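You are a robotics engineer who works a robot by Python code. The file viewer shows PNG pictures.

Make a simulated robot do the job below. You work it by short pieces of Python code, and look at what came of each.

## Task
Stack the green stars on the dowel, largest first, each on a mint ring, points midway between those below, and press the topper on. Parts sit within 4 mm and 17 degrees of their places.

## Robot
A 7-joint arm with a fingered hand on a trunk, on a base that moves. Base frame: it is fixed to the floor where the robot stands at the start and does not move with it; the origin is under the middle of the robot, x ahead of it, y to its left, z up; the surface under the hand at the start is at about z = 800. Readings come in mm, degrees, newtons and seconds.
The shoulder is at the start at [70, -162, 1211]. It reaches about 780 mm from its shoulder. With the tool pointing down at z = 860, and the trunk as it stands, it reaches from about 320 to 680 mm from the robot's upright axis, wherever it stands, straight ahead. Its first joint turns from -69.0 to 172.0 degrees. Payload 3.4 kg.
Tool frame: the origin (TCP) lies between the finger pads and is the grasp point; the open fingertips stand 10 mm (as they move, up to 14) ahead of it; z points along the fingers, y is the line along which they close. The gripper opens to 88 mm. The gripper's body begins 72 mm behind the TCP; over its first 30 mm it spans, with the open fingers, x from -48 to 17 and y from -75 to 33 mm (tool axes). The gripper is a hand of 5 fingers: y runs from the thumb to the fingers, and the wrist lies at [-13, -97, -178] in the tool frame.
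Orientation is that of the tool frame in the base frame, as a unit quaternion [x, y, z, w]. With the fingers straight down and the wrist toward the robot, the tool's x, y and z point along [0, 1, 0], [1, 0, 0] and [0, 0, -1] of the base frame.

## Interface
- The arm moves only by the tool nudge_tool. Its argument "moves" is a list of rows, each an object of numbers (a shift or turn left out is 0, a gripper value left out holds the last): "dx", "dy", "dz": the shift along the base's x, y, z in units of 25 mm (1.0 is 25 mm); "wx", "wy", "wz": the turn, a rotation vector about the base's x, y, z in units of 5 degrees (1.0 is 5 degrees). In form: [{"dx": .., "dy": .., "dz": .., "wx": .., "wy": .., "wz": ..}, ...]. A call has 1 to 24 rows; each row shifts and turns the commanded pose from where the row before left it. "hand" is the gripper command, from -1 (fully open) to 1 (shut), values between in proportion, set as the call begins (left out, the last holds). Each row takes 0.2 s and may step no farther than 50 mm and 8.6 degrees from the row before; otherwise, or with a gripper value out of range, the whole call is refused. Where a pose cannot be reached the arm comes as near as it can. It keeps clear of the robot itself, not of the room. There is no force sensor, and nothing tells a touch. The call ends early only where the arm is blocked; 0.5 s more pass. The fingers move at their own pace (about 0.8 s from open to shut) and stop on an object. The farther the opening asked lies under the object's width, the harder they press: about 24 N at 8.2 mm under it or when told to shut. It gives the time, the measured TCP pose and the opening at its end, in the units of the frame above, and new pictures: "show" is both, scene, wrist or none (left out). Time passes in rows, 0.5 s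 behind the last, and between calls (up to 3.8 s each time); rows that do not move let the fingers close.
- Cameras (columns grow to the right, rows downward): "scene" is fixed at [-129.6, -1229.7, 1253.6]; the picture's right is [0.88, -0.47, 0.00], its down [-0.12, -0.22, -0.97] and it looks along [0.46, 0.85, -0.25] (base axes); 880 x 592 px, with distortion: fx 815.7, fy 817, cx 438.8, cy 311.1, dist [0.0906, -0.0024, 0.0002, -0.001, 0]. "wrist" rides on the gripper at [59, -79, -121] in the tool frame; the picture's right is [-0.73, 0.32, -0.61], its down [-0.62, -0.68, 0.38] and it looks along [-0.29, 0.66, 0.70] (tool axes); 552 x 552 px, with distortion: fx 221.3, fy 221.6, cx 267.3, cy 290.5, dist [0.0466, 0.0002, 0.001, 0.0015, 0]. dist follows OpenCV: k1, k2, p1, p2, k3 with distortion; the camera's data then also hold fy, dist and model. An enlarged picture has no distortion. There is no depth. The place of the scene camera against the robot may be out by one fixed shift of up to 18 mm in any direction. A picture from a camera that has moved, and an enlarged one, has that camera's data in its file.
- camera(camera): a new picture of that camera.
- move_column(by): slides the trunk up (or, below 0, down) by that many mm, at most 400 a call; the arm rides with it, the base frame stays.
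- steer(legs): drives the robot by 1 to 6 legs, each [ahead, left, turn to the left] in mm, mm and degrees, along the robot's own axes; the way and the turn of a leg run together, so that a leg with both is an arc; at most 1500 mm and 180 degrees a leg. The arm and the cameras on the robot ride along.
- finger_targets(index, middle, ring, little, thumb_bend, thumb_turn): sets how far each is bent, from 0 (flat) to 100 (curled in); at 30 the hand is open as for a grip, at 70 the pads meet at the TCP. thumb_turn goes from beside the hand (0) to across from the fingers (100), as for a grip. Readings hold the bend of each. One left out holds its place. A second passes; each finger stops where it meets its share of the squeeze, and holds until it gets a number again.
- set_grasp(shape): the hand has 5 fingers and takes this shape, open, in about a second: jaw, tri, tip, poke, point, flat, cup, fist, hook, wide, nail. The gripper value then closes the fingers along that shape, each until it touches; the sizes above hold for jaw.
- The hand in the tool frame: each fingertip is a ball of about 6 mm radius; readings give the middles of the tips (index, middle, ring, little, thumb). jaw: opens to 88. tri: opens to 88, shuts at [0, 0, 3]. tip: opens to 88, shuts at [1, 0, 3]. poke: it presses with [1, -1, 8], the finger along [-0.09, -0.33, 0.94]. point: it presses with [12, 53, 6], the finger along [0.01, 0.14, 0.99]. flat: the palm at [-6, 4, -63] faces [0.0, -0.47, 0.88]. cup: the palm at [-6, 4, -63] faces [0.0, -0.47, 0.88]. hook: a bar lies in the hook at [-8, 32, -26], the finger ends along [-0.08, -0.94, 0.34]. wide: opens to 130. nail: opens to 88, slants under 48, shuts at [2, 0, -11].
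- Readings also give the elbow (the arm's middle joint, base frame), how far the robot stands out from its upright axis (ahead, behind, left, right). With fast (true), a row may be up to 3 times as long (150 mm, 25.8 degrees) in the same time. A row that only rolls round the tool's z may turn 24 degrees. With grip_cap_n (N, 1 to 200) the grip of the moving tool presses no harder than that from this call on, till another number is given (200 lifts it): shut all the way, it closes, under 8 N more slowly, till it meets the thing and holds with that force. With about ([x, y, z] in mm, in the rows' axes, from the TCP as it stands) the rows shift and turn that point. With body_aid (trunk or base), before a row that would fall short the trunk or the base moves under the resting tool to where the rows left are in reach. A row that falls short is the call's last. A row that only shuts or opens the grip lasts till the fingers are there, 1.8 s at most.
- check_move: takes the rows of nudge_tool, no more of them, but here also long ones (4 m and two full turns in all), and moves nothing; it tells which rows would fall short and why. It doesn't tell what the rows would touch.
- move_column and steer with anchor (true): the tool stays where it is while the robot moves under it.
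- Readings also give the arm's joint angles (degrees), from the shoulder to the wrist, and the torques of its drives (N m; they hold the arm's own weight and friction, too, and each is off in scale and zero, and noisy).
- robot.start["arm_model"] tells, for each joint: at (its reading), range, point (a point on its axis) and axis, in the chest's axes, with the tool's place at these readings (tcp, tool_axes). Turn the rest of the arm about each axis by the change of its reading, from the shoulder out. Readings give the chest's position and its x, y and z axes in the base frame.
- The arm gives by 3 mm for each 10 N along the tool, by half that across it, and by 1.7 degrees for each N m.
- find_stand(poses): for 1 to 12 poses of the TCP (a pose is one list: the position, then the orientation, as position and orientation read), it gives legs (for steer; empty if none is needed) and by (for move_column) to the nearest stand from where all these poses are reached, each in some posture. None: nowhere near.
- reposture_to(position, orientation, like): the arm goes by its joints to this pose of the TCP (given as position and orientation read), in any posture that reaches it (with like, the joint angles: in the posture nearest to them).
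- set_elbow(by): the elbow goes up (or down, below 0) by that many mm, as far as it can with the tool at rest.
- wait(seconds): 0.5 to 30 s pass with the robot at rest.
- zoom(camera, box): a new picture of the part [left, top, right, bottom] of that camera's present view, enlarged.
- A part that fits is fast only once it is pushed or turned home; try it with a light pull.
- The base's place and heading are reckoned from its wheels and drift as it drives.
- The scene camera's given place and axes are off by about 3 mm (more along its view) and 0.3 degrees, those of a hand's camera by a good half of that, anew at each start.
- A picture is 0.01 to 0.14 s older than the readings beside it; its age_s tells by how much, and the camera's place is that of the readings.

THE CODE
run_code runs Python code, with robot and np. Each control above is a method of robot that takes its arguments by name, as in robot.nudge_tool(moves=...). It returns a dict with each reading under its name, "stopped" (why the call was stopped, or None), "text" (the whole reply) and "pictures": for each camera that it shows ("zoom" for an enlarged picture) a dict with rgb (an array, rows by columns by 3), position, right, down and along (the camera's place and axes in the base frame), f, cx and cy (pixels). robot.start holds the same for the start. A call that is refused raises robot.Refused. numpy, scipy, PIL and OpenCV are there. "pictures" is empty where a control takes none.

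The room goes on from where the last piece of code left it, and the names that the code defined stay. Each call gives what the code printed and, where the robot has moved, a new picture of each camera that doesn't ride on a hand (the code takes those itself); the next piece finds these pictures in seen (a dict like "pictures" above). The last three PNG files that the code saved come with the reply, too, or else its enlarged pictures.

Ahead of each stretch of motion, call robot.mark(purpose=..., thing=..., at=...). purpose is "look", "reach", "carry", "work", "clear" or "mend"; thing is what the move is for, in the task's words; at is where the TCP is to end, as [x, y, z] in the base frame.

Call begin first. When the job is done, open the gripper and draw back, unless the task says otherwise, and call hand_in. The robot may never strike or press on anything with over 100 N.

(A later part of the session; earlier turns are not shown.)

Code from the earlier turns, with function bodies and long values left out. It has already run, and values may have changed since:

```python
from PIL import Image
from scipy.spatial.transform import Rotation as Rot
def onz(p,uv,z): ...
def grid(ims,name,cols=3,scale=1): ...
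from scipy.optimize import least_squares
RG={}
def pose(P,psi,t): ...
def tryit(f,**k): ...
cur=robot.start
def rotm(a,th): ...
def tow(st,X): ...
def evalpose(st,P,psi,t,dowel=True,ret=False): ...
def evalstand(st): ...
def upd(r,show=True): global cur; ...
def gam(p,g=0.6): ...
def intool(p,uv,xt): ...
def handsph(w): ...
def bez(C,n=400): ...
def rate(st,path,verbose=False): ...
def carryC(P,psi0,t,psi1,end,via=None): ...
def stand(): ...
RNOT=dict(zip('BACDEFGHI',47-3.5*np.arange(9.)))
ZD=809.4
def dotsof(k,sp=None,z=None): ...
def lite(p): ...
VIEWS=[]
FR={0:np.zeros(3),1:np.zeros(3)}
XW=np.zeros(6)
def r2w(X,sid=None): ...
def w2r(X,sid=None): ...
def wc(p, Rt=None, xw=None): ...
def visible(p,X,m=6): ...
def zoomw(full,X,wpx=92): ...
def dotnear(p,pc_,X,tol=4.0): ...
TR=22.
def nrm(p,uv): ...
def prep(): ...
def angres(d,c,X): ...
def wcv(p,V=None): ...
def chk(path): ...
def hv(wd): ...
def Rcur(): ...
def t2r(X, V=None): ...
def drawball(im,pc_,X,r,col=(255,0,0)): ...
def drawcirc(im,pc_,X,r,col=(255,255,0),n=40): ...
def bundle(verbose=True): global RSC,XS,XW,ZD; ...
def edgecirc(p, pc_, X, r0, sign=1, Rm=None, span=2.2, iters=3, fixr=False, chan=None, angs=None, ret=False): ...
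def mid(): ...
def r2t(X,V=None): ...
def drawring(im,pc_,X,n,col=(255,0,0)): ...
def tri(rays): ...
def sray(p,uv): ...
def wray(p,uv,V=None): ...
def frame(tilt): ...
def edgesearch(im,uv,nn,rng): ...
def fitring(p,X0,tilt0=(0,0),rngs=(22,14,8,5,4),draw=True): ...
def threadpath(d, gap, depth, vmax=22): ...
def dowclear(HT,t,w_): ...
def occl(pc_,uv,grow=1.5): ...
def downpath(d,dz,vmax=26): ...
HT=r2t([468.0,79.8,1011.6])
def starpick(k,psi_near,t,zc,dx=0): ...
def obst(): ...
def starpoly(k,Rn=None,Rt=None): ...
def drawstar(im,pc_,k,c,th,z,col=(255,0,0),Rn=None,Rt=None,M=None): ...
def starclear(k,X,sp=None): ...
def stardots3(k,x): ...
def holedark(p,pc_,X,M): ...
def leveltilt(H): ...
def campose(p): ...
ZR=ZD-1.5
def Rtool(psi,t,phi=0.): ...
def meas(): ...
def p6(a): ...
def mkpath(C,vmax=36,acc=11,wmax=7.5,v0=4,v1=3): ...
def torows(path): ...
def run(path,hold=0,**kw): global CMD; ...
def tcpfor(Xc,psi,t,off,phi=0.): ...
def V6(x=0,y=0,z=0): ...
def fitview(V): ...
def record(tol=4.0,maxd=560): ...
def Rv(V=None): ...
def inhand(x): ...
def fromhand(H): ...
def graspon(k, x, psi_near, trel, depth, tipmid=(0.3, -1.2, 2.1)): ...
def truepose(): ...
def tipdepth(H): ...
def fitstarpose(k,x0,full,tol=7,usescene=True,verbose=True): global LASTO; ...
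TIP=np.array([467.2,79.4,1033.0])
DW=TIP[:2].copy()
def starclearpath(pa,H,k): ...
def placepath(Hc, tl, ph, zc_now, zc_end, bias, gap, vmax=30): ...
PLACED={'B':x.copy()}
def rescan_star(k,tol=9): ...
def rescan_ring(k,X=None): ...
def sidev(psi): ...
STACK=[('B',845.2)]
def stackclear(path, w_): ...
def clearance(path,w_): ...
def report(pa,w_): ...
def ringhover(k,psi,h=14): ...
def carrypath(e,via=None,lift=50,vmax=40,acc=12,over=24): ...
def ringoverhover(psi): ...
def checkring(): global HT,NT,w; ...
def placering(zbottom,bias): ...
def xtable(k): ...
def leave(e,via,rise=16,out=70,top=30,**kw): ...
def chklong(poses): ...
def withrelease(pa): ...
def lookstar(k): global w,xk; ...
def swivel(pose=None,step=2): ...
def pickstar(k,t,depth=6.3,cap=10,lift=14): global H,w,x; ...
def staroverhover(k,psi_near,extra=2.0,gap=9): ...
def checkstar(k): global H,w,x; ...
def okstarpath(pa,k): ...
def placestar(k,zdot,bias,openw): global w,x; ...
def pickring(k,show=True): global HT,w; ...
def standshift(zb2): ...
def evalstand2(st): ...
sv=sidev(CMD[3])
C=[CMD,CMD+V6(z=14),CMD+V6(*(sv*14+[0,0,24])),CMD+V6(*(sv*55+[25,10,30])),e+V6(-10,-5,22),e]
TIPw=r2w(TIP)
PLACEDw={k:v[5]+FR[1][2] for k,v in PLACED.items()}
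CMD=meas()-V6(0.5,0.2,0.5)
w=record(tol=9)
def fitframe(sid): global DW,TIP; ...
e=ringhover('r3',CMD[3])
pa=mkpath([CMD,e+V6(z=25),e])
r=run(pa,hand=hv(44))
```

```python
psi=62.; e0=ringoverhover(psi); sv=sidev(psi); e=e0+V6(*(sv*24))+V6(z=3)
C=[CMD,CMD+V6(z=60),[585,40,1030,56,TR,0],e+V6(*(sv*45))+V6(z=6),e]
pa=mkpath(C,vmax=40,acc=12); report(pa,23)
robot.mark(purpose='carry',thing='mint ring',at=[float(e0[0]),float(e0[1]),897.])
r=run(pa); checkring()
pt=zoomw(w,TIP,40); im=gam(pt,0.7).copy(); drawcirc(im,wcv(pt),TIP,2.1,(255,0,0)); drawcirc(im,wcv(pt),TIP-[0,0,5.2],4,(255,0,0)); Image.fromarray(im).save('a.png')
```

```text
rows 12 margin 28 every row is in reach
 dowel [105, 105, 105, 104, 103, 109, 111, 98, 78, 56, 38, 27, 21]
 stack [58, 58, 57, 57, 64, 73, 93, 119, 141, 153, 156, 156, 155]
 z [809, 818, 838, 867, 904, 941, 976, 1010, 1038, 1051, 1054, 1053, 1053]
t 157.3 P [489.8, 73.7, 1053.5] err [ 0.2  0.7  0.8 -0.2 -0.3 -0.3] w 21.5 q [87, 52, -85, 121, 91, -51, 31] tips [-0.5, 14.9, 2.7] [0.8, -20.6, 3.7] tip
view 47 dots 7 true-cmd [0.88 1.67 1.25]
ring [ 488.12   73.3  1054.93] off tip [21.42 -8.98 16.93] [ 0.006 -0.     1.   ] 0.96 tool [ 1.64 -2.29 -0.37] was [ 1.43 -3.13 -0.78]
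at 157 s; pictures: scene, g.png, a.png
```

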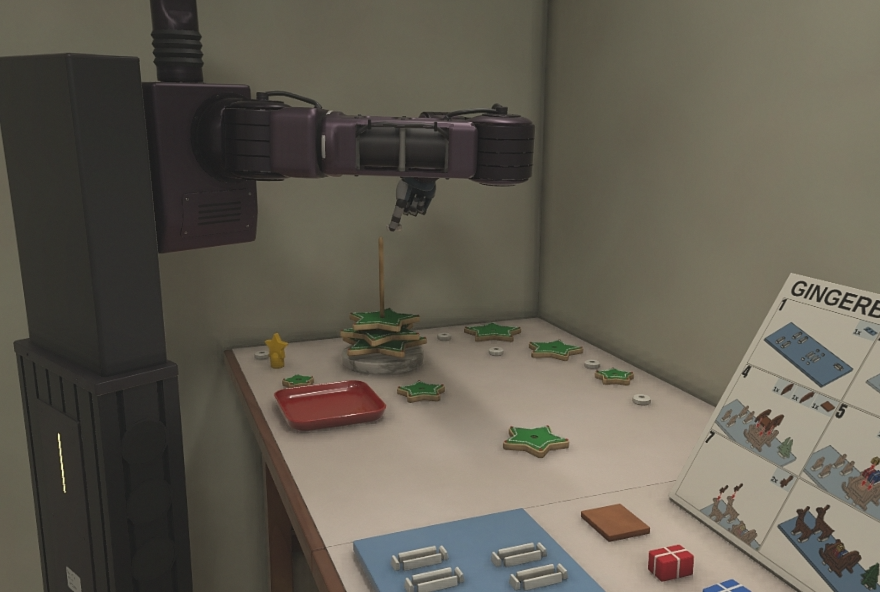

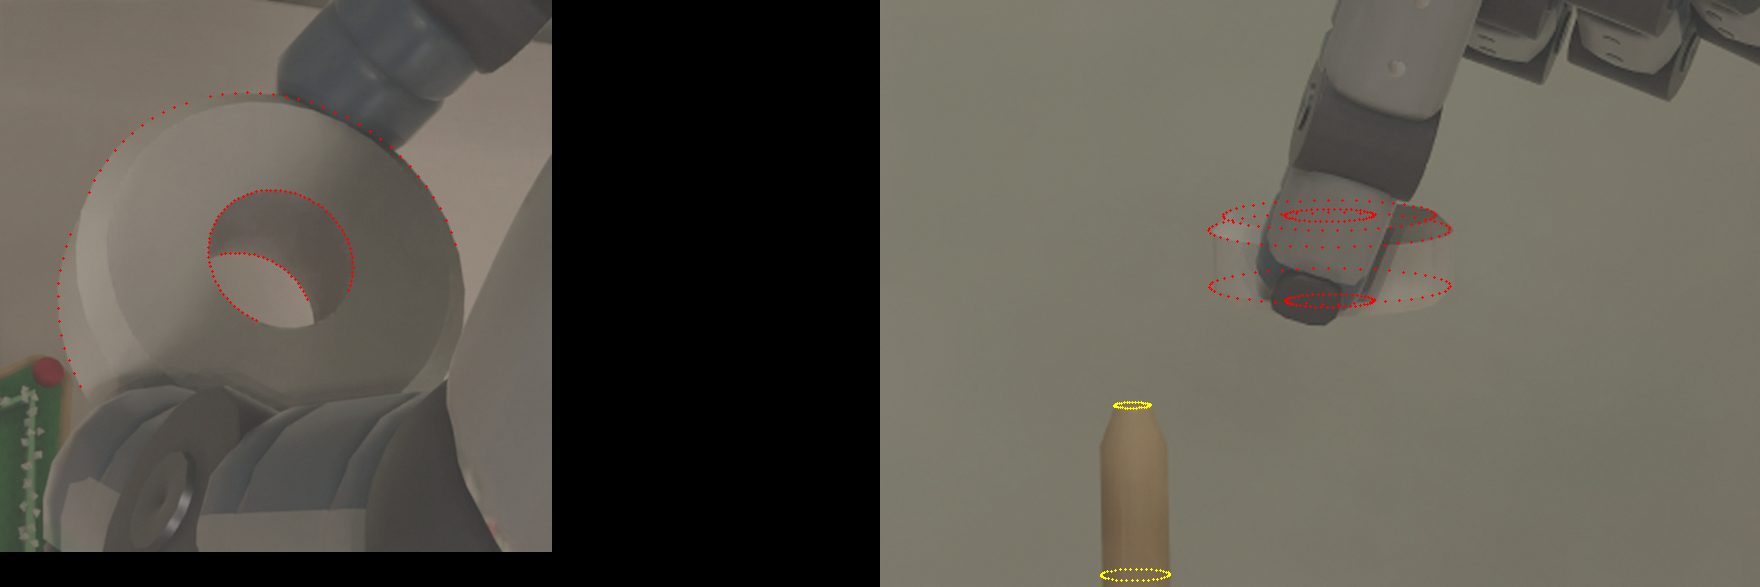

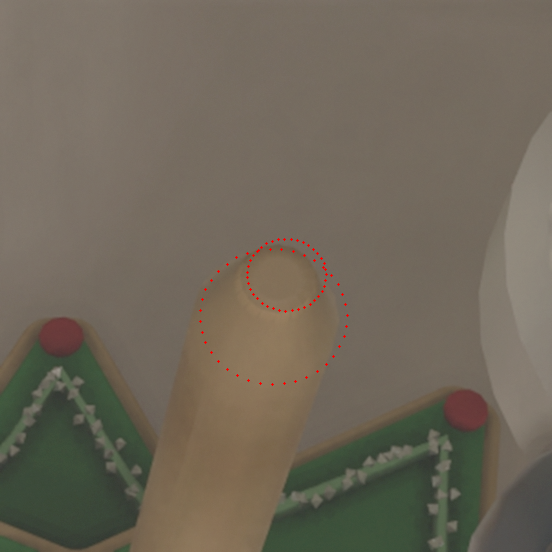

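```python
def placepath(Hc,tl,ph,zc_now,zc_end,bias,gap,vmax=30):
    psi=CMD[3]; z1=zc_now-max(0,gap-5.5)
    A=np.r_[tcpfor([*DW,z1],psi,tl,Hc,ph)-bias,psi,tl,ph]
    big=max(np.linalg.norm((A-CMD)[:2])/5,abs(A-CMD)[3:].max()/3.5); n=int(np.clip(np.ceil(big),1,4))
    P=[CMD+(A-CMD)*(0.5-0.5*np.cos(np.pi*a)) for a in np.linspace(0,1,n+1)]
    z=0; tot=z1-zc_end
    for v in [2.5,4,5,7,11,16,22]+[vmax]*20:
        v=min(v,max(2.0,np.sqrt(2*5*(tot-z))*0.72))
        if z+v>tot-1: P.append(A-V6(z=tot)); break
        z+=v; P.append(A-V6(z=z))
    return np.array(P)
fitframe(2)
placering(STACK[-1][1]-0.4,[1.0,0.7,0.6])
w=record(); Xh=t2r(HT); print(Xh); pr=zoomw(w,Xh+[0,0,8],80); Image.fromarray(gam(pr,0.7)).save('a.png')
G=graspon('D',xtable('D'),-29,18,5.5); e=G+V6(z=16); print(G.round(1))
pa=withrelease(leave(e,[[640,70,915,25,20,0],[e[0]-15,e[1]-10,885,-25,18,0]],top=24)); report(pa,88); swivel(G,3)
print(chklong(list(pa[::2])+[e,G,G+V6(z=50),[640,100,1040,10,20,0],[560,80,1075,50,22,0],[480,78,1055,72,22,0],[480,78,905,72,22,0]]))
```

```text
frame [ 0.36 -0.76 -0.09] +- [0.36 0.42 0.07] TIP [ 466.53   82.22 1033.  ]
19 [-3.2  1.4 -0.8  0.   0.   0. ] every row is in reach
t 161.1 P [468.2, 83.4, 896.1] err [ 0.3  0.5  0.6 -0.2 -0.3 -0.1] w 21.8 q [68, 48, -95, 117, 65, -36, 35] tips [-0.5, 14.9, 2.7] [-0.1, -19.6, 2.3] tip
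view 48 dots 0 true-cmd [0.48 1.05 0.12]
[466.06649758  82.5739643  896.60078838]
[735.1 127.1 808.9 -29.1  18.    0. ]
rows 19 margin 25 every row is in reach
 dowel [7, 7, 7, 19, 47, 68, 65, 61, 60, 62, 69, 81, 86, 80, 78, 83, 93, 102, 105, 105]
 stack [-2, -2, 5, 16, 20, 22, 26, 32, 39, 48, 57, 68, 79, 91, 104, 111, 106, 97, 89, 85]
 z [896, 896, 902, 914, 918, 918, 918, 916, 914, 912, 909, 905, 901, 896, 889, 880, 865, 846, 832, 825]
[  44.  -19.   14.   43.  133.   52. -114.] [ 382.    9. 1018.]
[ 46.  -5. -27.  43. 164.  61. -96.] [ 412.  -42. 1014.]
[  44.   -8.  -16.   43.  155.   59. -101.] [ 402.  -29. 1011.]
[  44.  -12.   -5.   43.  147.   57. -106.] [ 393.  -15. 1011.]
[  44.  -17.    7.   43.  139.   54. -111.] [ 386.   -1. 1014.]
[  80.   -1. -142.   43.   68.  -42.  131.] [ 475.  -36. 1134.]
[  77.    2. -131.   43.   60.  -46.  128.] [ 476.  -48. 1123.]
[  74.    4. -119.   43.   51.  -50.  124.] [ 476.  -58. 1110.]
[  70.    6. -108.   43.   43.  -53.  120.] [ 473.  -66. 1096.]
[ 66.   7. -96.  43.  34. -56. 115.] [ 468.  -71. 1081.]
[ 62.   7. -84.  43.  26. -59. 110.] [ 461.  -73. 1066.]
[ 58.   6. -72.  43.  17. -61. 105.] [ 452.  -72. 1052.]
[ 54.   4. -61.  43.   9. -62. 100.] [ 443.  -69. 1040.]
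[ 51.   2. -49.  43.   1. -62.  94.] [ 433.  -62. 1029.]
every row is in reach
at 161 s; pictures: scene, a.png
```

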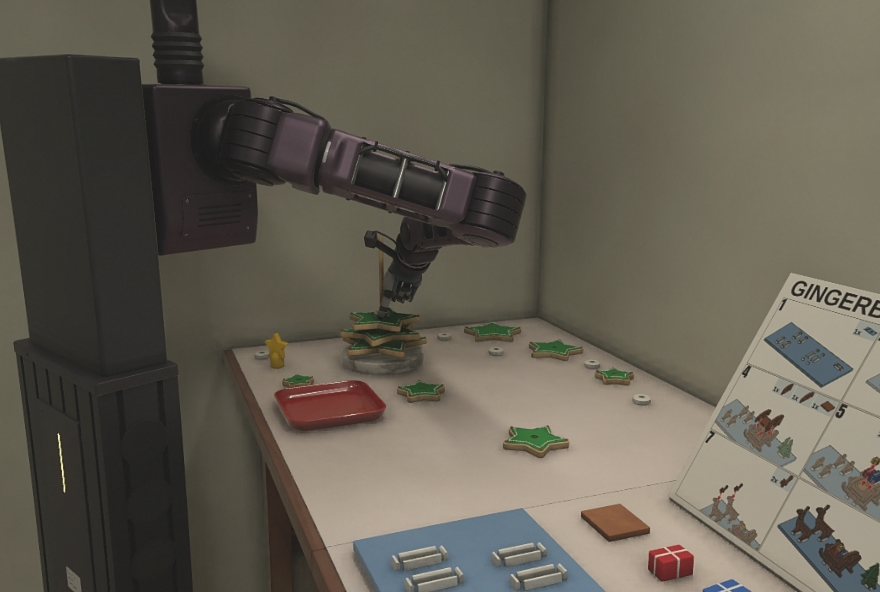

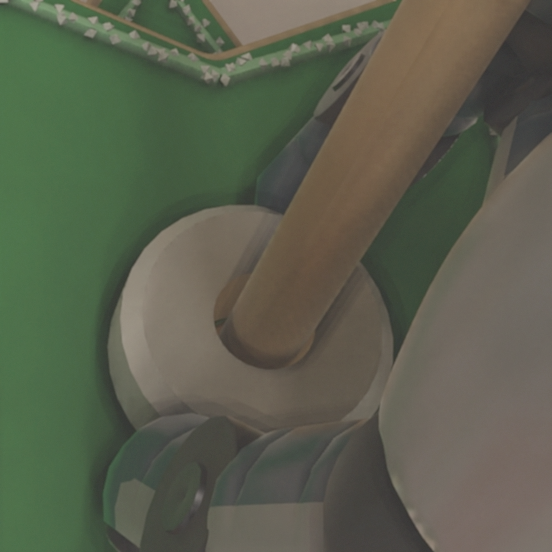

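```python
def spanw(k): return 2*(RNOT[k]+6.6)*np.sin(np.radians(72))-12
robot.mark(purpose='reach',thing='fourth green star',at=[float(a) for a in G[:3]])
r=run(pa,hand=hv(spanw('D')+12)); print(r['elbow']); lookstar('D'); fitframe(2)
```

```text
t 166.2 P [734.6, 126.3, 826.8] err [-0.5 -0.8  1.9 -0.1 -0.2 -0.1] w 79.6 q [62, 8, -81, 48, 24, -63, 109] tips [0.3, 45.6, 2.3] [0.1, -47.2, 2.2] tip
[462.7, -80.7, 1068.4]
view 49 dots 4 true-cmd [-0.68 -0.81  0.32]
dots of D seen 4 clear [4.89, 4.82]
frame [ 0.27 -0.69 -0.1 ] +- [0.3  0.38 0.06] TIP [ 466.62   82.15 1033.  ]
at 166 s; pictures: scene, g.png
```

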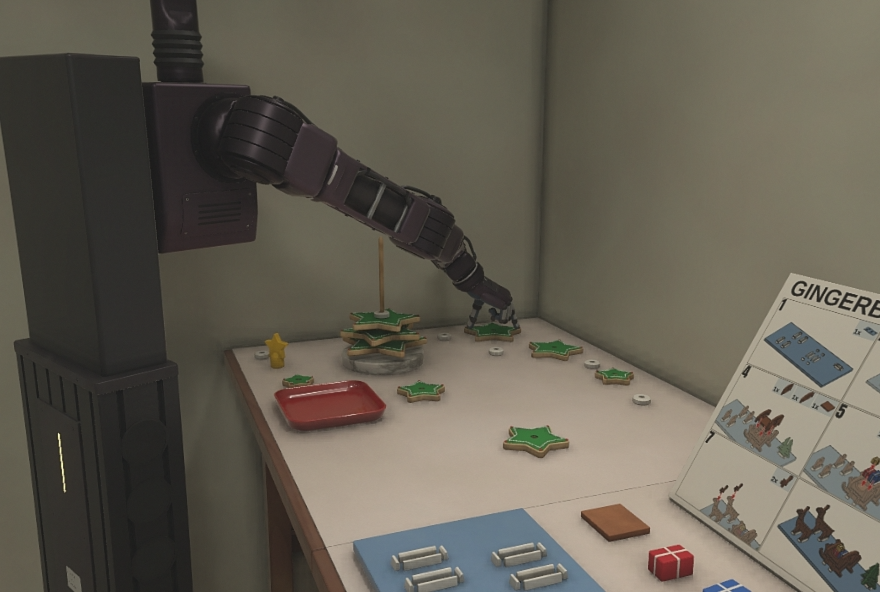

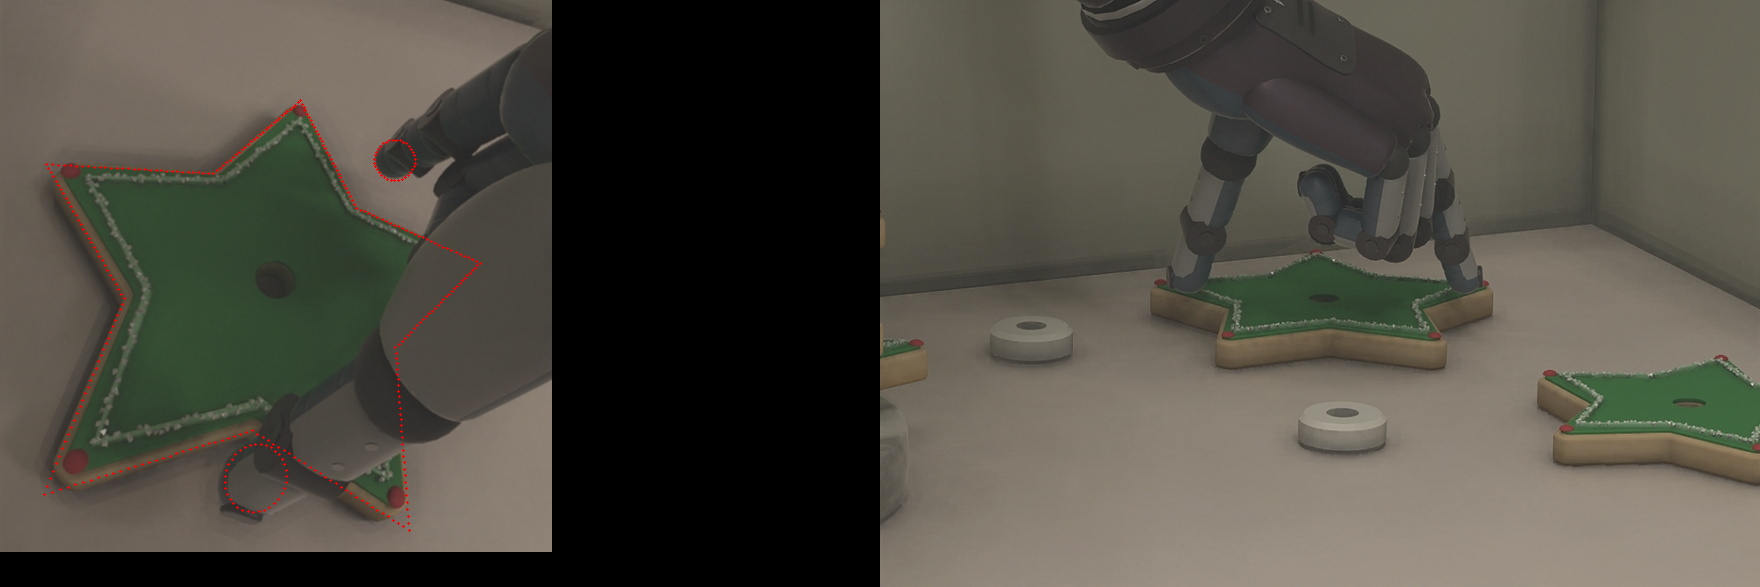

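```python
pickstar('D',18,depth=6.0,lift=0)
e=staroverhover('D',72,extra=3); print(e.round(1))
C=[CMD,CMD+V6(z=50),[690,110,990,0,20,0],[600,80,1080,45,e[4],e[5]],[520,78,1082,e[3]-3,e[4],e[5]],e+V6(z=24),e+V6(z=12),e]
pa=mkpath(C,vmax=38,acc=10,wmax=8); report(pa,70); okstarpath(pa,'D')
```

```text
shift [  0.35   1.03 -16.96  -0.09   0.13   0.13]
t 167.5 P [734.9, 127.8, 808.7] err [-0.6 -0.4  0.7  0.  -0.2 -0.2] w 79.6 q [61, 6, -82, 42, 23, -59, 109] tips [0.3, 45.6, 2.3] [0.1, -47.2, 2.2] tip
t 168.3 P [735.2, 128.1, 809.2] err [-0.3 -0.1  1.2  0.  -0.2 -0.2] w 74.3 q [61, 6, -81, 42, 23, -59, 109] tips [-0.4, 40.4, 4.4] [0.7, -41.8, 2.1] tip
view 50 dots 0 true-cmd [-0.   -0.42  1.39]
star D [740.51 141.55 813.14   0.28   0.12  60.78] [('w0', 0.01), ('w1', 0.07), ('s1', 0.77), ('w2', 0.16), ('s2', 0.71), ('s3', 0.78), ('w4', 0.06), ('s4', 0.82), ('h5', 0.22)]
[14.97 -2.29  0.86] [17.77  0.47] depth [7.71, 5.86]
[ 480.2   79.7 1049.    72.1   20.8   -0.5]
rows 19 margin 22 every row is in reach
 dowel [106, 105, 103, 97, 91, 95, 108, 122, 135, 133, 119, 107, 97, 86, 75, 61, 50, 41, 34, 32]
 stack [75, 81, 90, 106, 129, 134, 131, 133, 139, 147, 156, 165, 173, 179, 182, 182, 179, 170, 157, 151]
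 z [808, 817, 835, 862, 897, 931, 960, 985, 1007, 1026, 1043, 1056, 1068, 1076, 1080, 1080, 1077, 1068, 1055, 1049]
 least height over tip 32.1
at 168 s; pictures: scene, g.png
```

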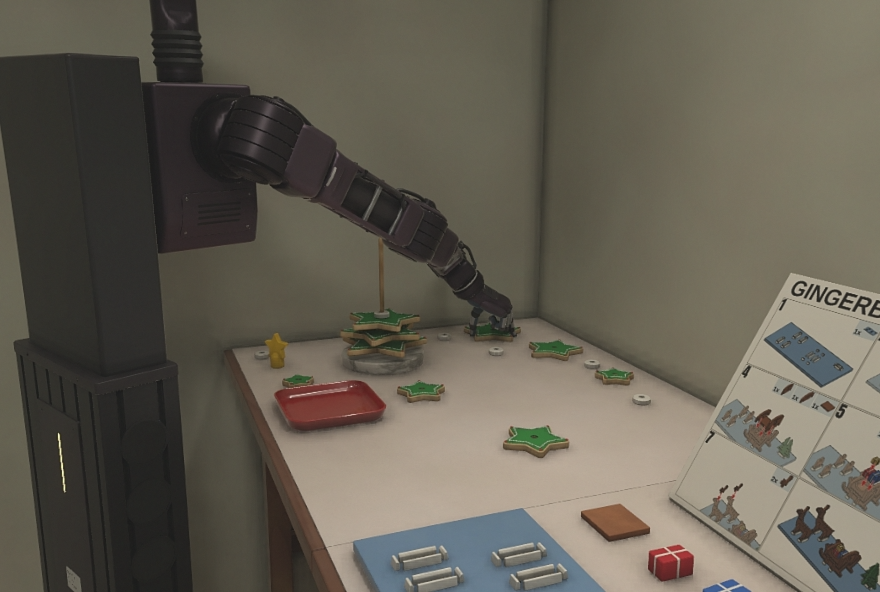

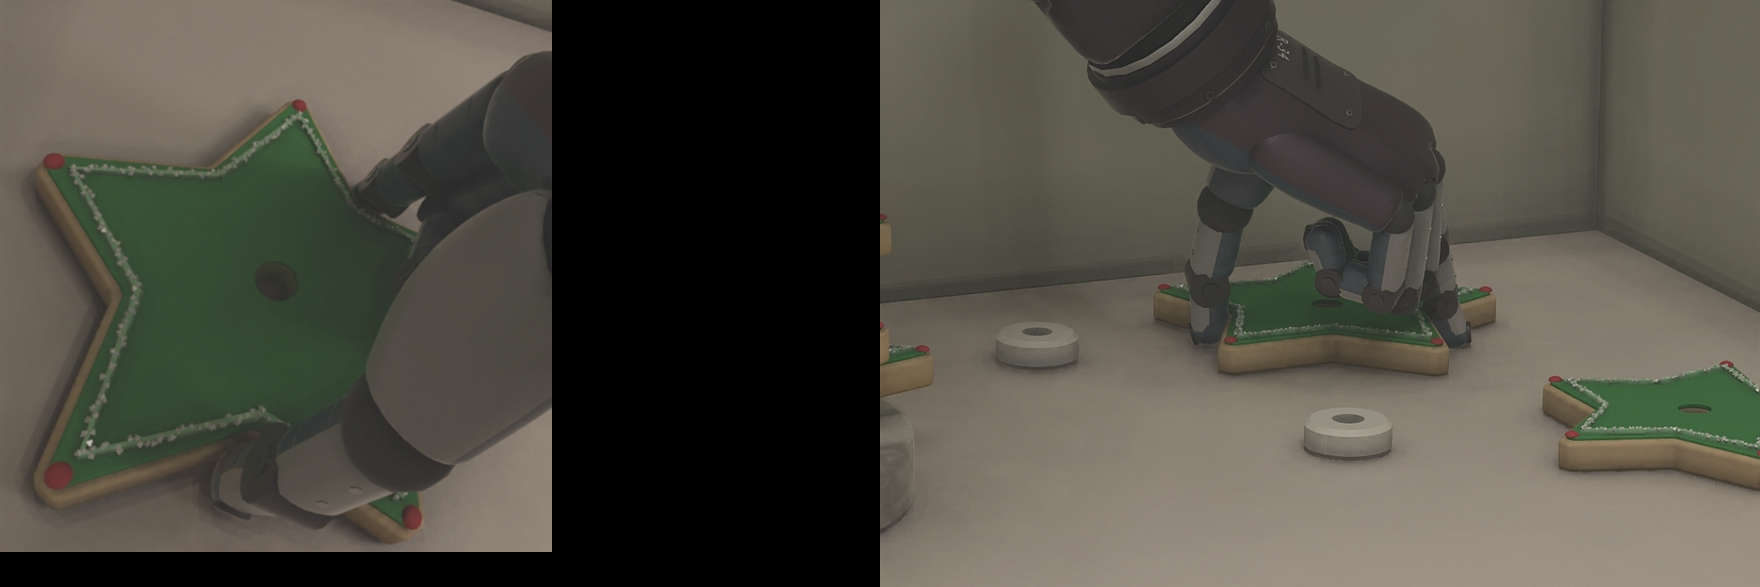

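```python
def settle(pa,n=2): return np.vstack([pa[:1]]*n+[pa])
robot.mark(purpose='carry',thing='fourth green star',at=[float(e[0]),float(e[1]),904.])
r=run(settle(pa)); checkstar('D')
```

```text
t 172.9 P [481.5, 78.0, 1050.7] err [ 1.3 -1.7  1.7 -0.1  0.  -0.3] w 76.5 q [76, 49, -72, 118, 95, -59, 18] tips [0.4, 38.6, 4.9] [2.0, -39.9, 3.1] tip
view 51 dots 8 true-cmd [ 0.25 -0.21  1.14]
star D [ 466.02   82.51 1052.18   -0.55   -2.15  160.9 ] [('w0', 0.06), ('s0', 0.53), ('w1', 0.13), ('s1', 0.4), ('w2', 0.2), ('s2', 0.38), ('w4', 0.12), ('h5', 0.09)]
[14.48 -1.52  3.32] level at [23.07  0.71] depth [6.48, 5.16] off tip [-0.36  0.3  12.98]
at 173 s; pictures: scene, g.png
```

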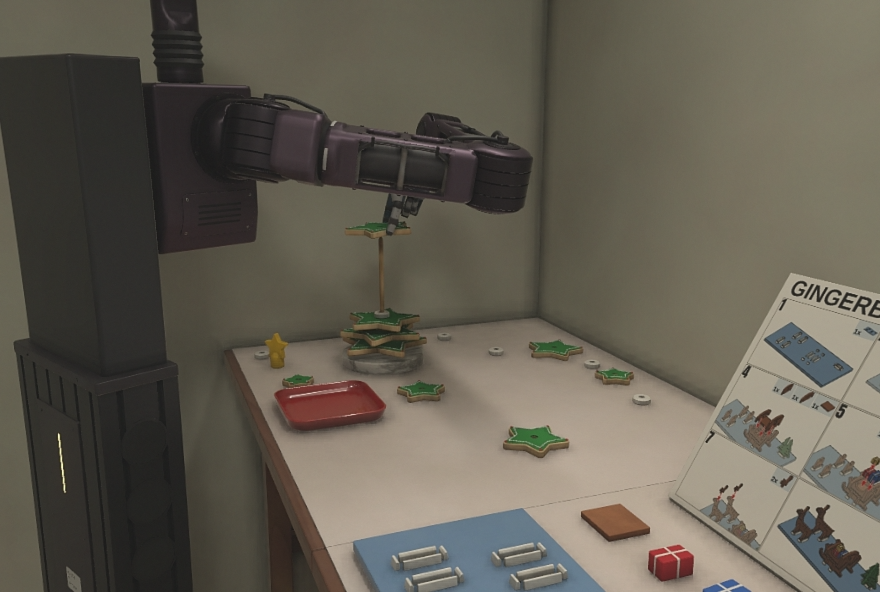

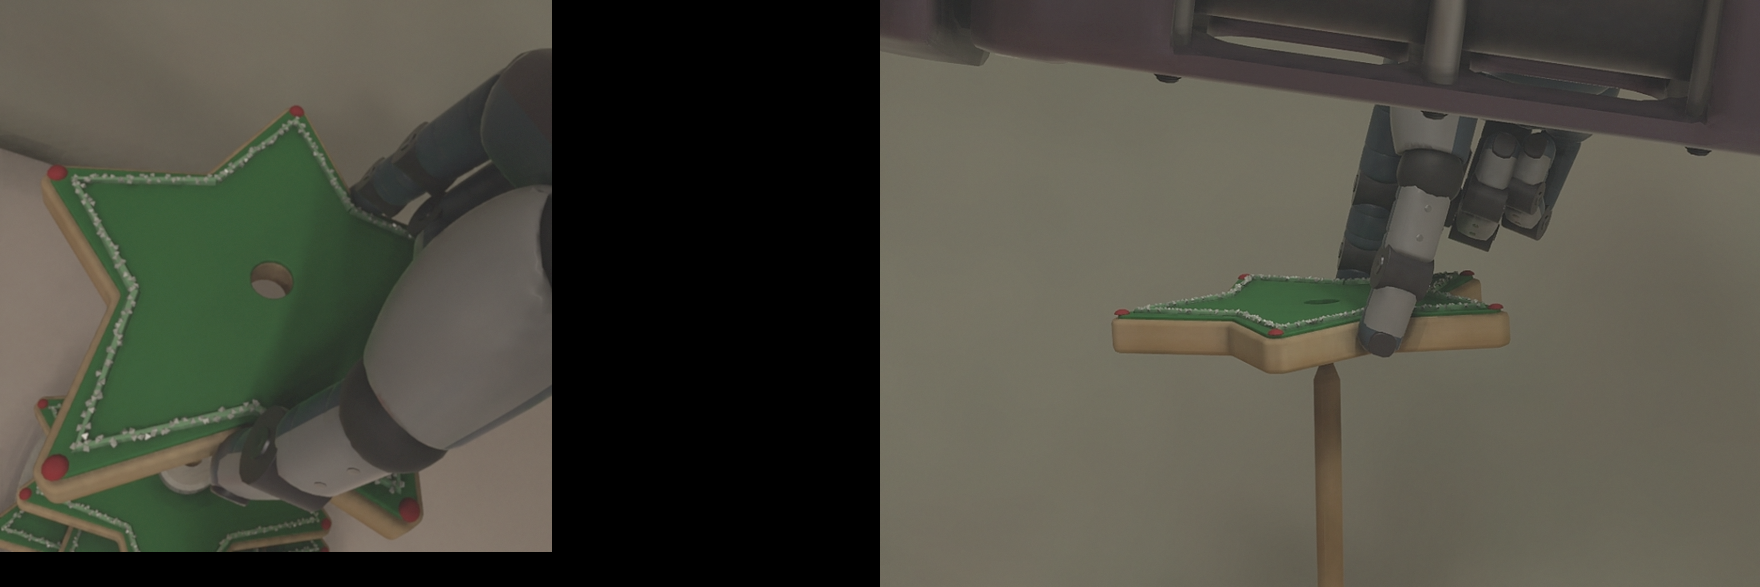

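```python
placestar('D',908.4,[0.5,0.3,0.7],spanw('D')+12); PLACEDw['D']=PLACED['D'][5]+FR[2][2]
import shutil; shutil.copy('g.png','a.png')
e=ringhover('r5',-5)
pa=leave(e,[[e[0]-60,e[1]+45,900,10,TR,0]],rise=18,top=28); report(pa,82)
```

```text
15 [ 0.3 -0.8 -2.3  0.   2.3 -0.2] every row is in reach
t 176.0 P [480.1, 79.3, 906.2] err [-0.4  0.5  1.1 -0.1 -0.2  0.1] w 74.2 q [59, 47, -79, 109, 86, -46, 5] tips [0.4, 38.6, 4.9] [0.6, -39.2, 2.8] tip
view 52 dots 0 true-cmd [0.14 1.12 0.95]
star D [466.67  82.73 908.62  -0.39  -0.1  161.39] [('w0', 0.08), ('s0', 0.77), ('w1', 0.26), ('s1', 0.52), ('w2', 0.77), ('s2', 0.73), ('w4', 0.2), ('s4', 0.59), ('h5', 0.35)]
t 181.2 P [480.1, 79.3, 906.6] err [-0.4  0.5  1.5 -0.1 -0.2  0.1] w 75.8 q [59, 47, -79, 109, 86, -46, 5] tips [0.4, 39.5, 3.8] [0.2, -44.1, 2.9] tip
view 53 dots 0 true-cmd [0.16 1.12 1.35]
star D [466.42  81.55 908.62  -0.03   0.11 161.54] [('w0', 0.07), ('s0', 0.73), ('w1', 0.18), ('s1', 0.71), ('w2', 0.4), ('s2', 0.71), ('w4', 0.17), ('s4', 0.49), ('h5', 0.26)]
turn from the one below 35.6 pitch 21.12
rows 17 margin 28 every row is in reach
 dowel [20, 20, 29, 54, 81, 108, 125, 139, 153, 167, 183, 200, 220, 242, 260, 271, 276, 277]
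 stack [-6, -6, 4, 11, 27, 51, 72, 92, 111, 130, 148, 167, 189, 208, 218, 224, 225, 224]
 z [905, 911, 924, 930, 929, 927, 923, 919, 914, 909, 902, 895, 884, 871, 856, 842, 830, 823]
at 183 s; pictures: scene, g.png, a.png
```

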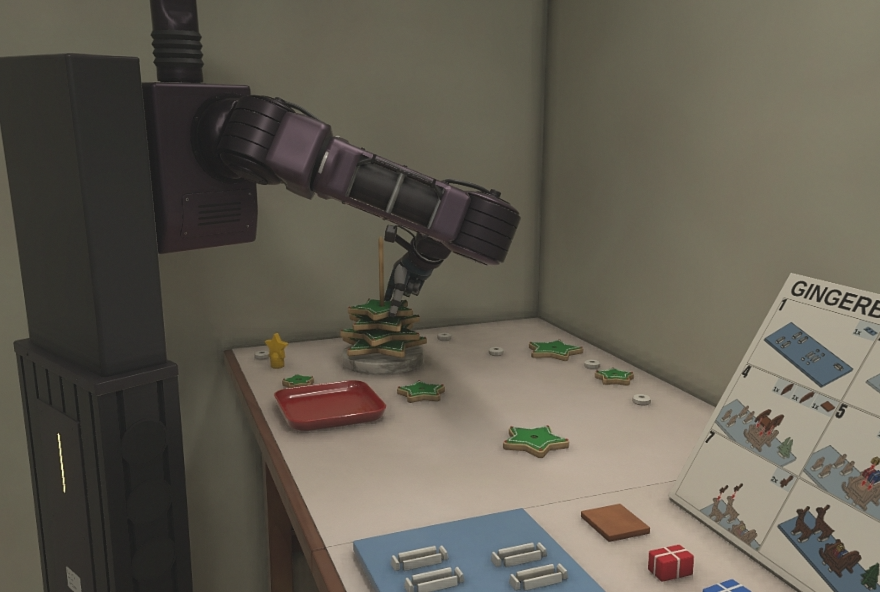

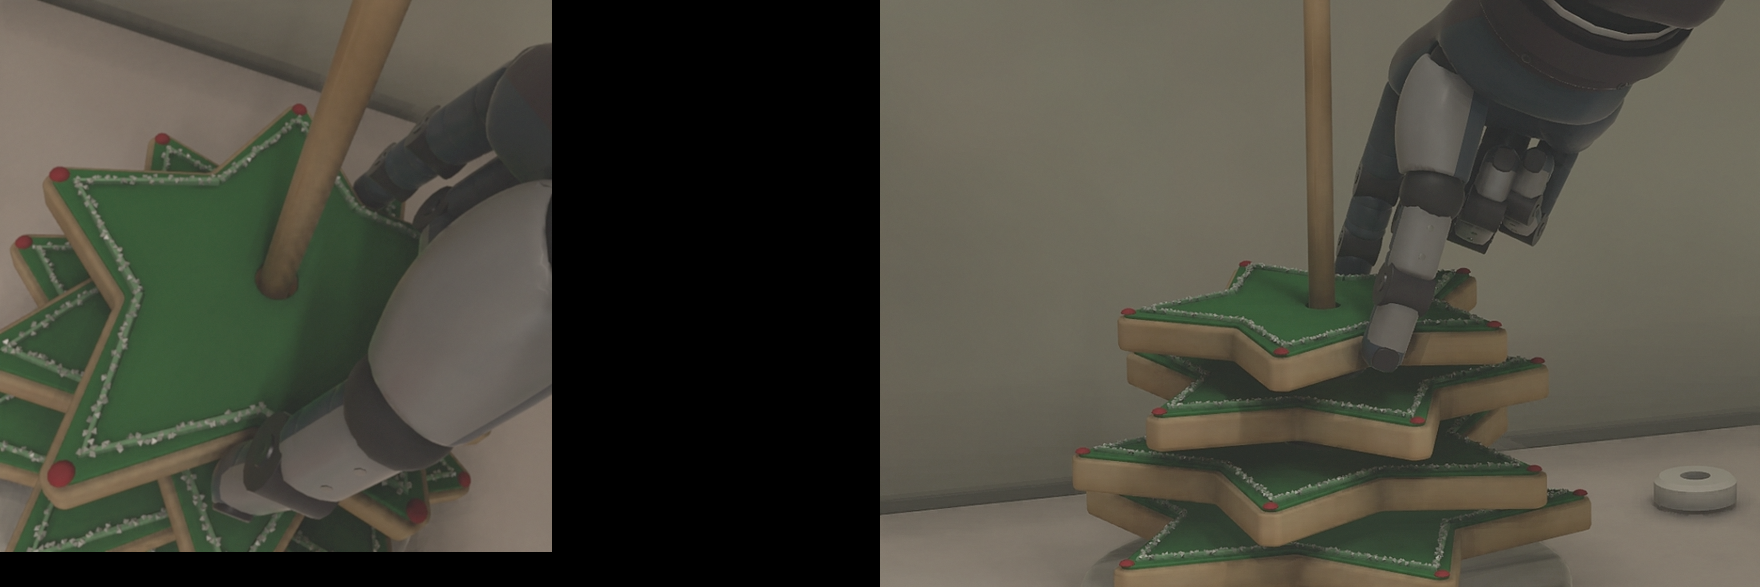

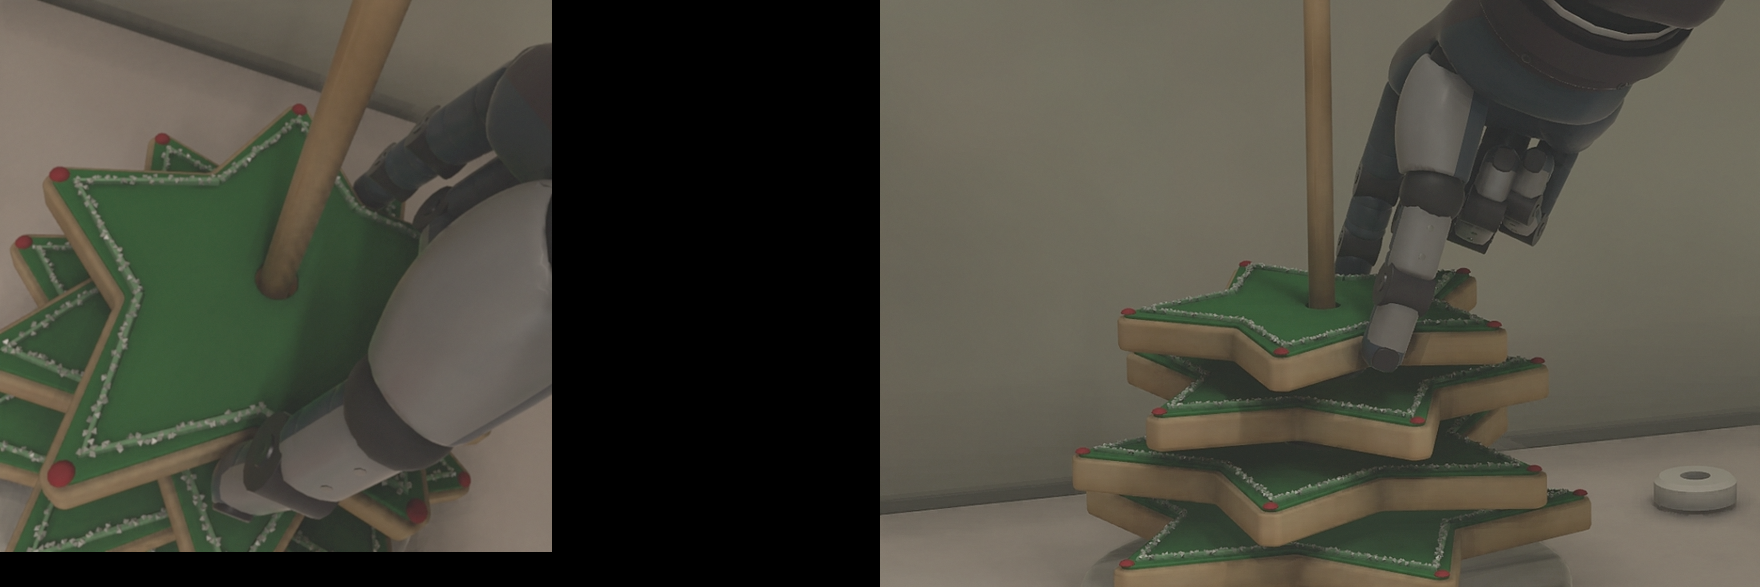

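```python
r=robot.camera(camera='wrist'); print({k:r.get(k) for k in('time','fingertips','gripper_width','bend')})
w=r['pictures']['wrist']
ims=[]
for j in (0,4):
    q=zoomw(w,t2r(cur['fingertips'][j]),70); im=gam(q,0.7).copy(); drawball(im,wcv(q),t2r(cur['fingertips'][j]),6); ims.append(im)
grid(ims,'g.png',2)
```

```text
{'time': None, 'fingertips': None, 'gripper_width': None, 'bend': None}
at 186 s; pictures: g.png
```

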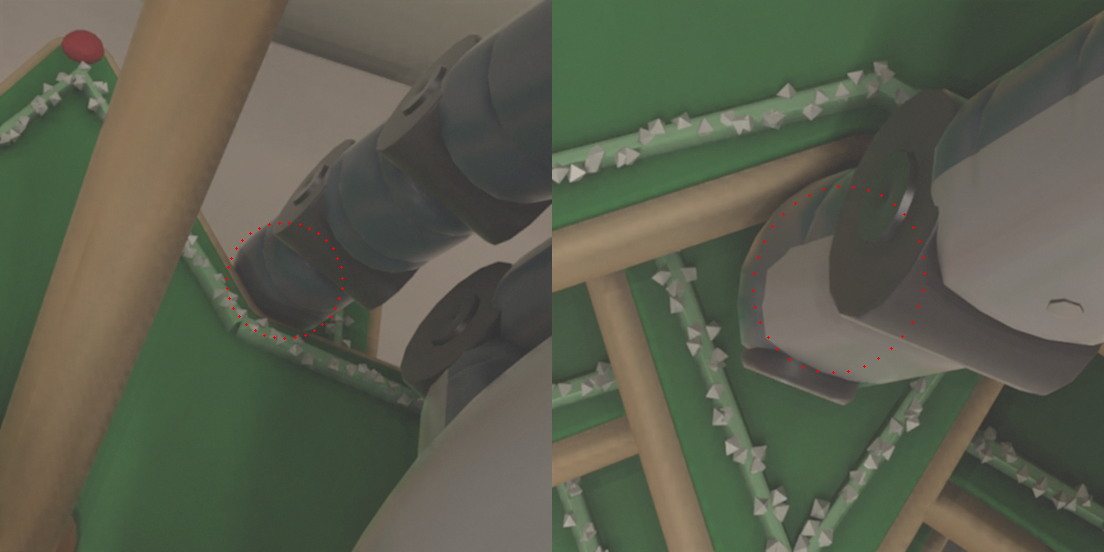

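```python
pa=withrelease(pa)
robot.mark(purpose='reach',thing='mint ring',at=[float(a) for a in (e-V6(z=14))[:3]])
r=run(pa,hand=-1); pickring('r5'); fitframe(2)
```

```text
t 191.1 P [788.5, -124.6, 821.6] err [ 1.6 -0.5 -1.8  0.1 -0.3 -0.2] w 88.1 q [58, 43, -77, 51, 71, -26, 42] tips [0.1, 49.0, 2.1] [0.0, -50.4, 1.2] tip
view 54 dots 6 true-cmd [ 0.32 -1.03 -0.48]
ring r5 [ 787.13 -122.09  811.03] vs scene [0.36 0.52 0.  ] 5.15 1.0
shift [  0.03   1.57 -13.12]
t 192.2 P [787.6, -121.8, 810.7] err [ 0.6  0.7  0.4  0.1 -0.3 -0.2] w 42.3 q [57, 41, -76, 48, 73, -25, 39] tips [0.0, 26.6, 3.1] [-0.5, -28.1, 2.2] tip
t 193.2 P [787.8, -121.7, 810.7] err [ 0.8  0.8  0.4  0.1 -0.3 -0.2] w 25.3 q [57, 41, -76, 48, 73, -25, 39] tips [-0.5, 15.7, 3.3] [-0.1, -17.9, 2.2] tip
view 55 dots 5 true-cmd [ 0.52 -0.62  0.  ]
held [ 786.98 -122.43  810.66] [-0.021 -0.013  1.   ] 0.79 tool [ 0.72 -0.58 -0.06] tips under top [3.5, 2.49]
frame [ 0.06 -0.6  -0.18] +- [0.24 0.29 0.04] TIP [ 466.83   82.06 1033.  ]
at 193 s; pictures: scene, g.png
```

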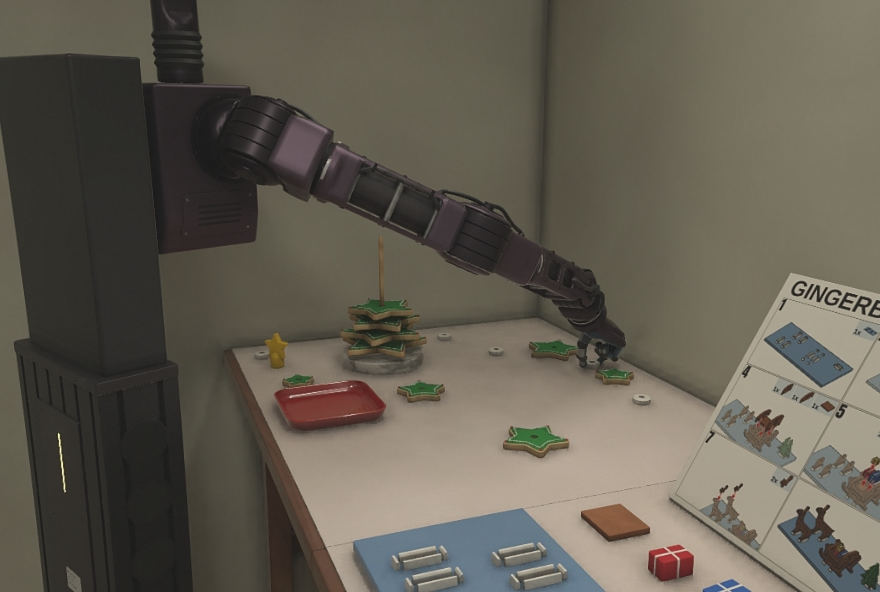

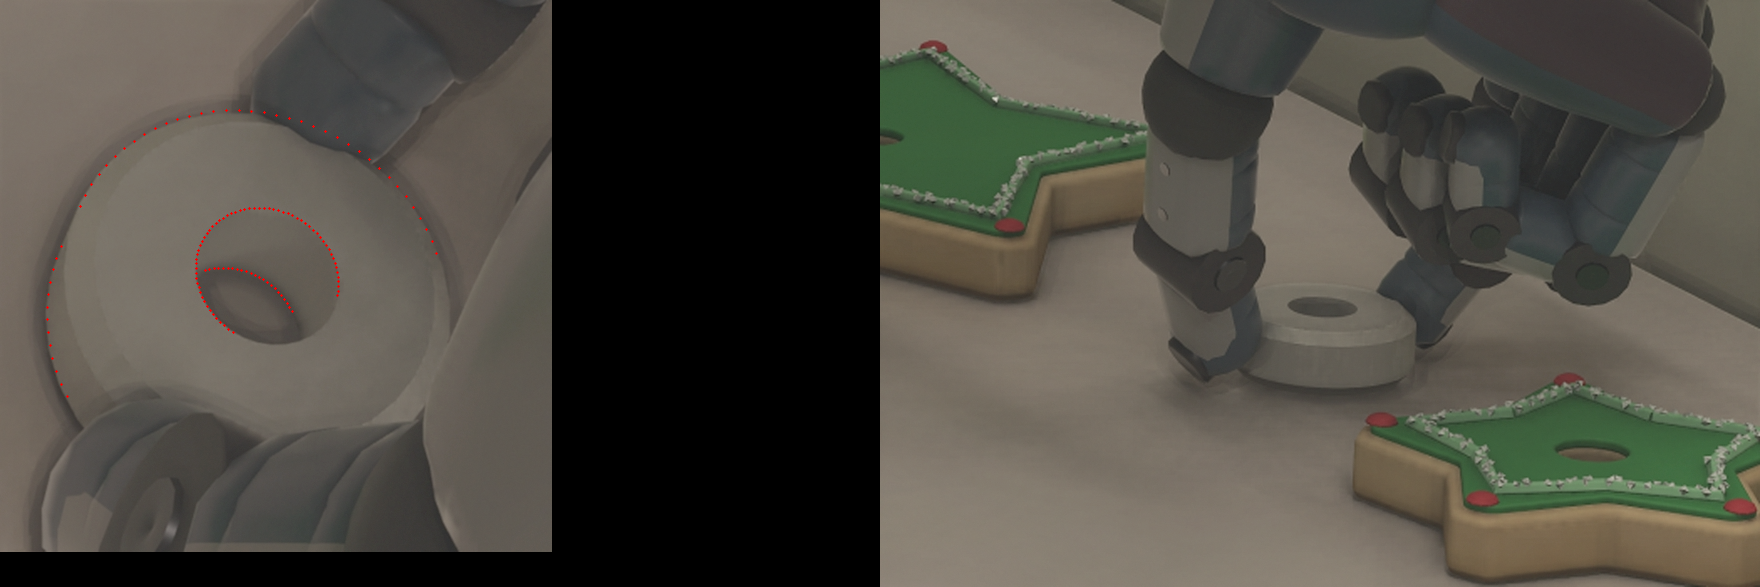

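```python
BIAS=np.array([0.6,0.3,0.6])
e=ringoverhover(52); pa=settle(carrypath(e,over=18),1); report(pa,23)
robot.mark(purpose='carry',thing='mint ring',at=[float(e[0]),float(e[1]),918.])
r=run(pa); checkring()
```

```text
rows 18 margin 20 every row is in reach
 dowel [276, 276, 275, 270, 259, 243, 227, 215, 206, 200, 185, 154, 122, 89, 58, 36, 24, 16, 12]
 stack [219, 219, 221, 223, 222, 222, 225, 211, 195, 181, 171, 163, 157, 152, 150, 149, 146, 138, 131]
 z [810, 810, 820, 839, 866, 898, 927, 956, 982, 1007, 1030, 1048, 1061, 1068, 1069, 1068, 1065, 1057, 1050]
t 197.7 P [467.7, 83.1, 1051.0] err [ 0.6  1.3  0.9 -0.3 -0.4 -0.3] w 23.7 q [77, 51, -75, 131, 73, -59, 54] tips [-0.5, 15.7, 3.3] [-0.1, -17.9, 2.2] tip
view 56 dots 4 true-cmd [1.26 0.82 0.88]
ring [ 467.65   82.58 1050.99] off tip [ 0.84  0.5  12.99] [-0.004  0.005  1.   ] 0.94 tool [ 0.5  -0.48  0.16] was [ 0.72 -0.58 -0.06]
at 198 s; pictures: scene, g.png
```

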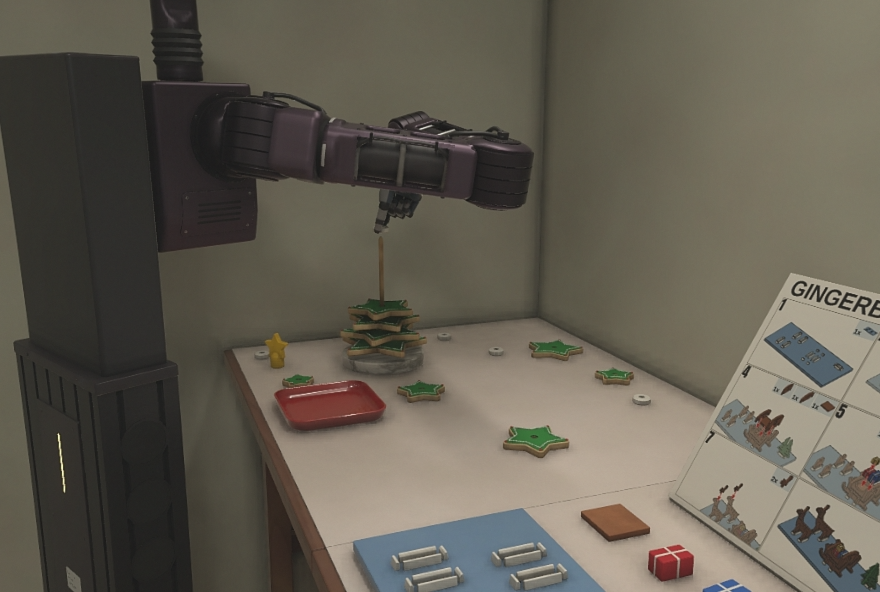

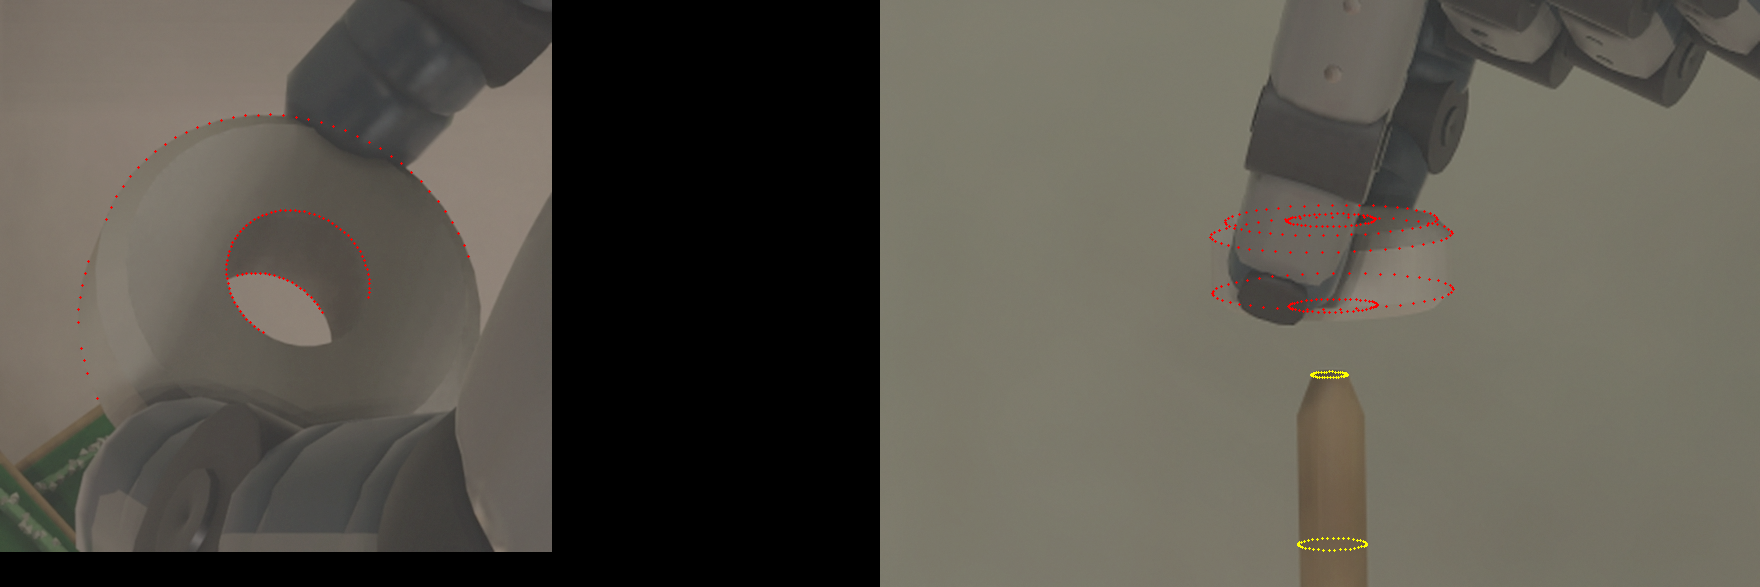

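```python
placering(STACK[-1][1]-0.4,[0.8,0.7,0.6])
w=record(); Xh=t2r(HT); print(Xh); pr=zoomw(w,Xh+[0,0,8],80); Image.fromarray(gam(pr,0.7)).save('a.png')
G=graspon('E',xtable('E'),-48,18,5.5); e=G+V6(z=16); print(G.round(1))
pa=withrelease(leave(e,[[650,10,935,15,20,0],[e[0]-15,e[1]+5,890,-42,18,0]],top=24,wmax=8)); report(pa,76)
print(chklong(list(pa[::2])+[e,G,G+V6(z=50),[680,0,1020,-15,20,0],[560,50,1075,25,22,0],[474,72,1055,35,22,0],[474,72,925,35,22,0]]))
```

```text
15 [-0.4 -0.4 -2.2  0.   0.   0. ] every row is in reach
t 200.9 P [467.0, 81.1, 918.5] err [ 0.3 -0.3  0.9 -0.2 -0.4 -0.2] w 23.7 q [58, 50, -82, 124, 53, -47, 50] tips [-0.5, 15.7, 3.3] [-0.1, -17.9, 2.2] tip
view 57 dots 0 true-cmd [0.92 0.89 0.75]
[466.95879804  82.26450248 918.36511762]
[769.2 -29.4 808.9 -47.6  18.    0. ]
rows 20 margin 23 every row is in reach
 dowel [6, 6, 6, 17, 44, 67, 84, 86, 89, 95, 103, 113, 125, 137, 135, 136, 141, 148, 154, 156, 156]
 stack [-1, -1, 5, 17, 21, 25, 37, 52, 66, 81, 94, 106, 119, 131, 144, 142, 140, 136, 128, 122, 119]
 z [918, 918, 924, 935, 940, 940, 939, 937, 935, 931, 927, 922, 917, 910, 903, 894, 881, 865, 845, 832, 825]
every row is in reach
at 201 s; pictures: scene, a.png
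```

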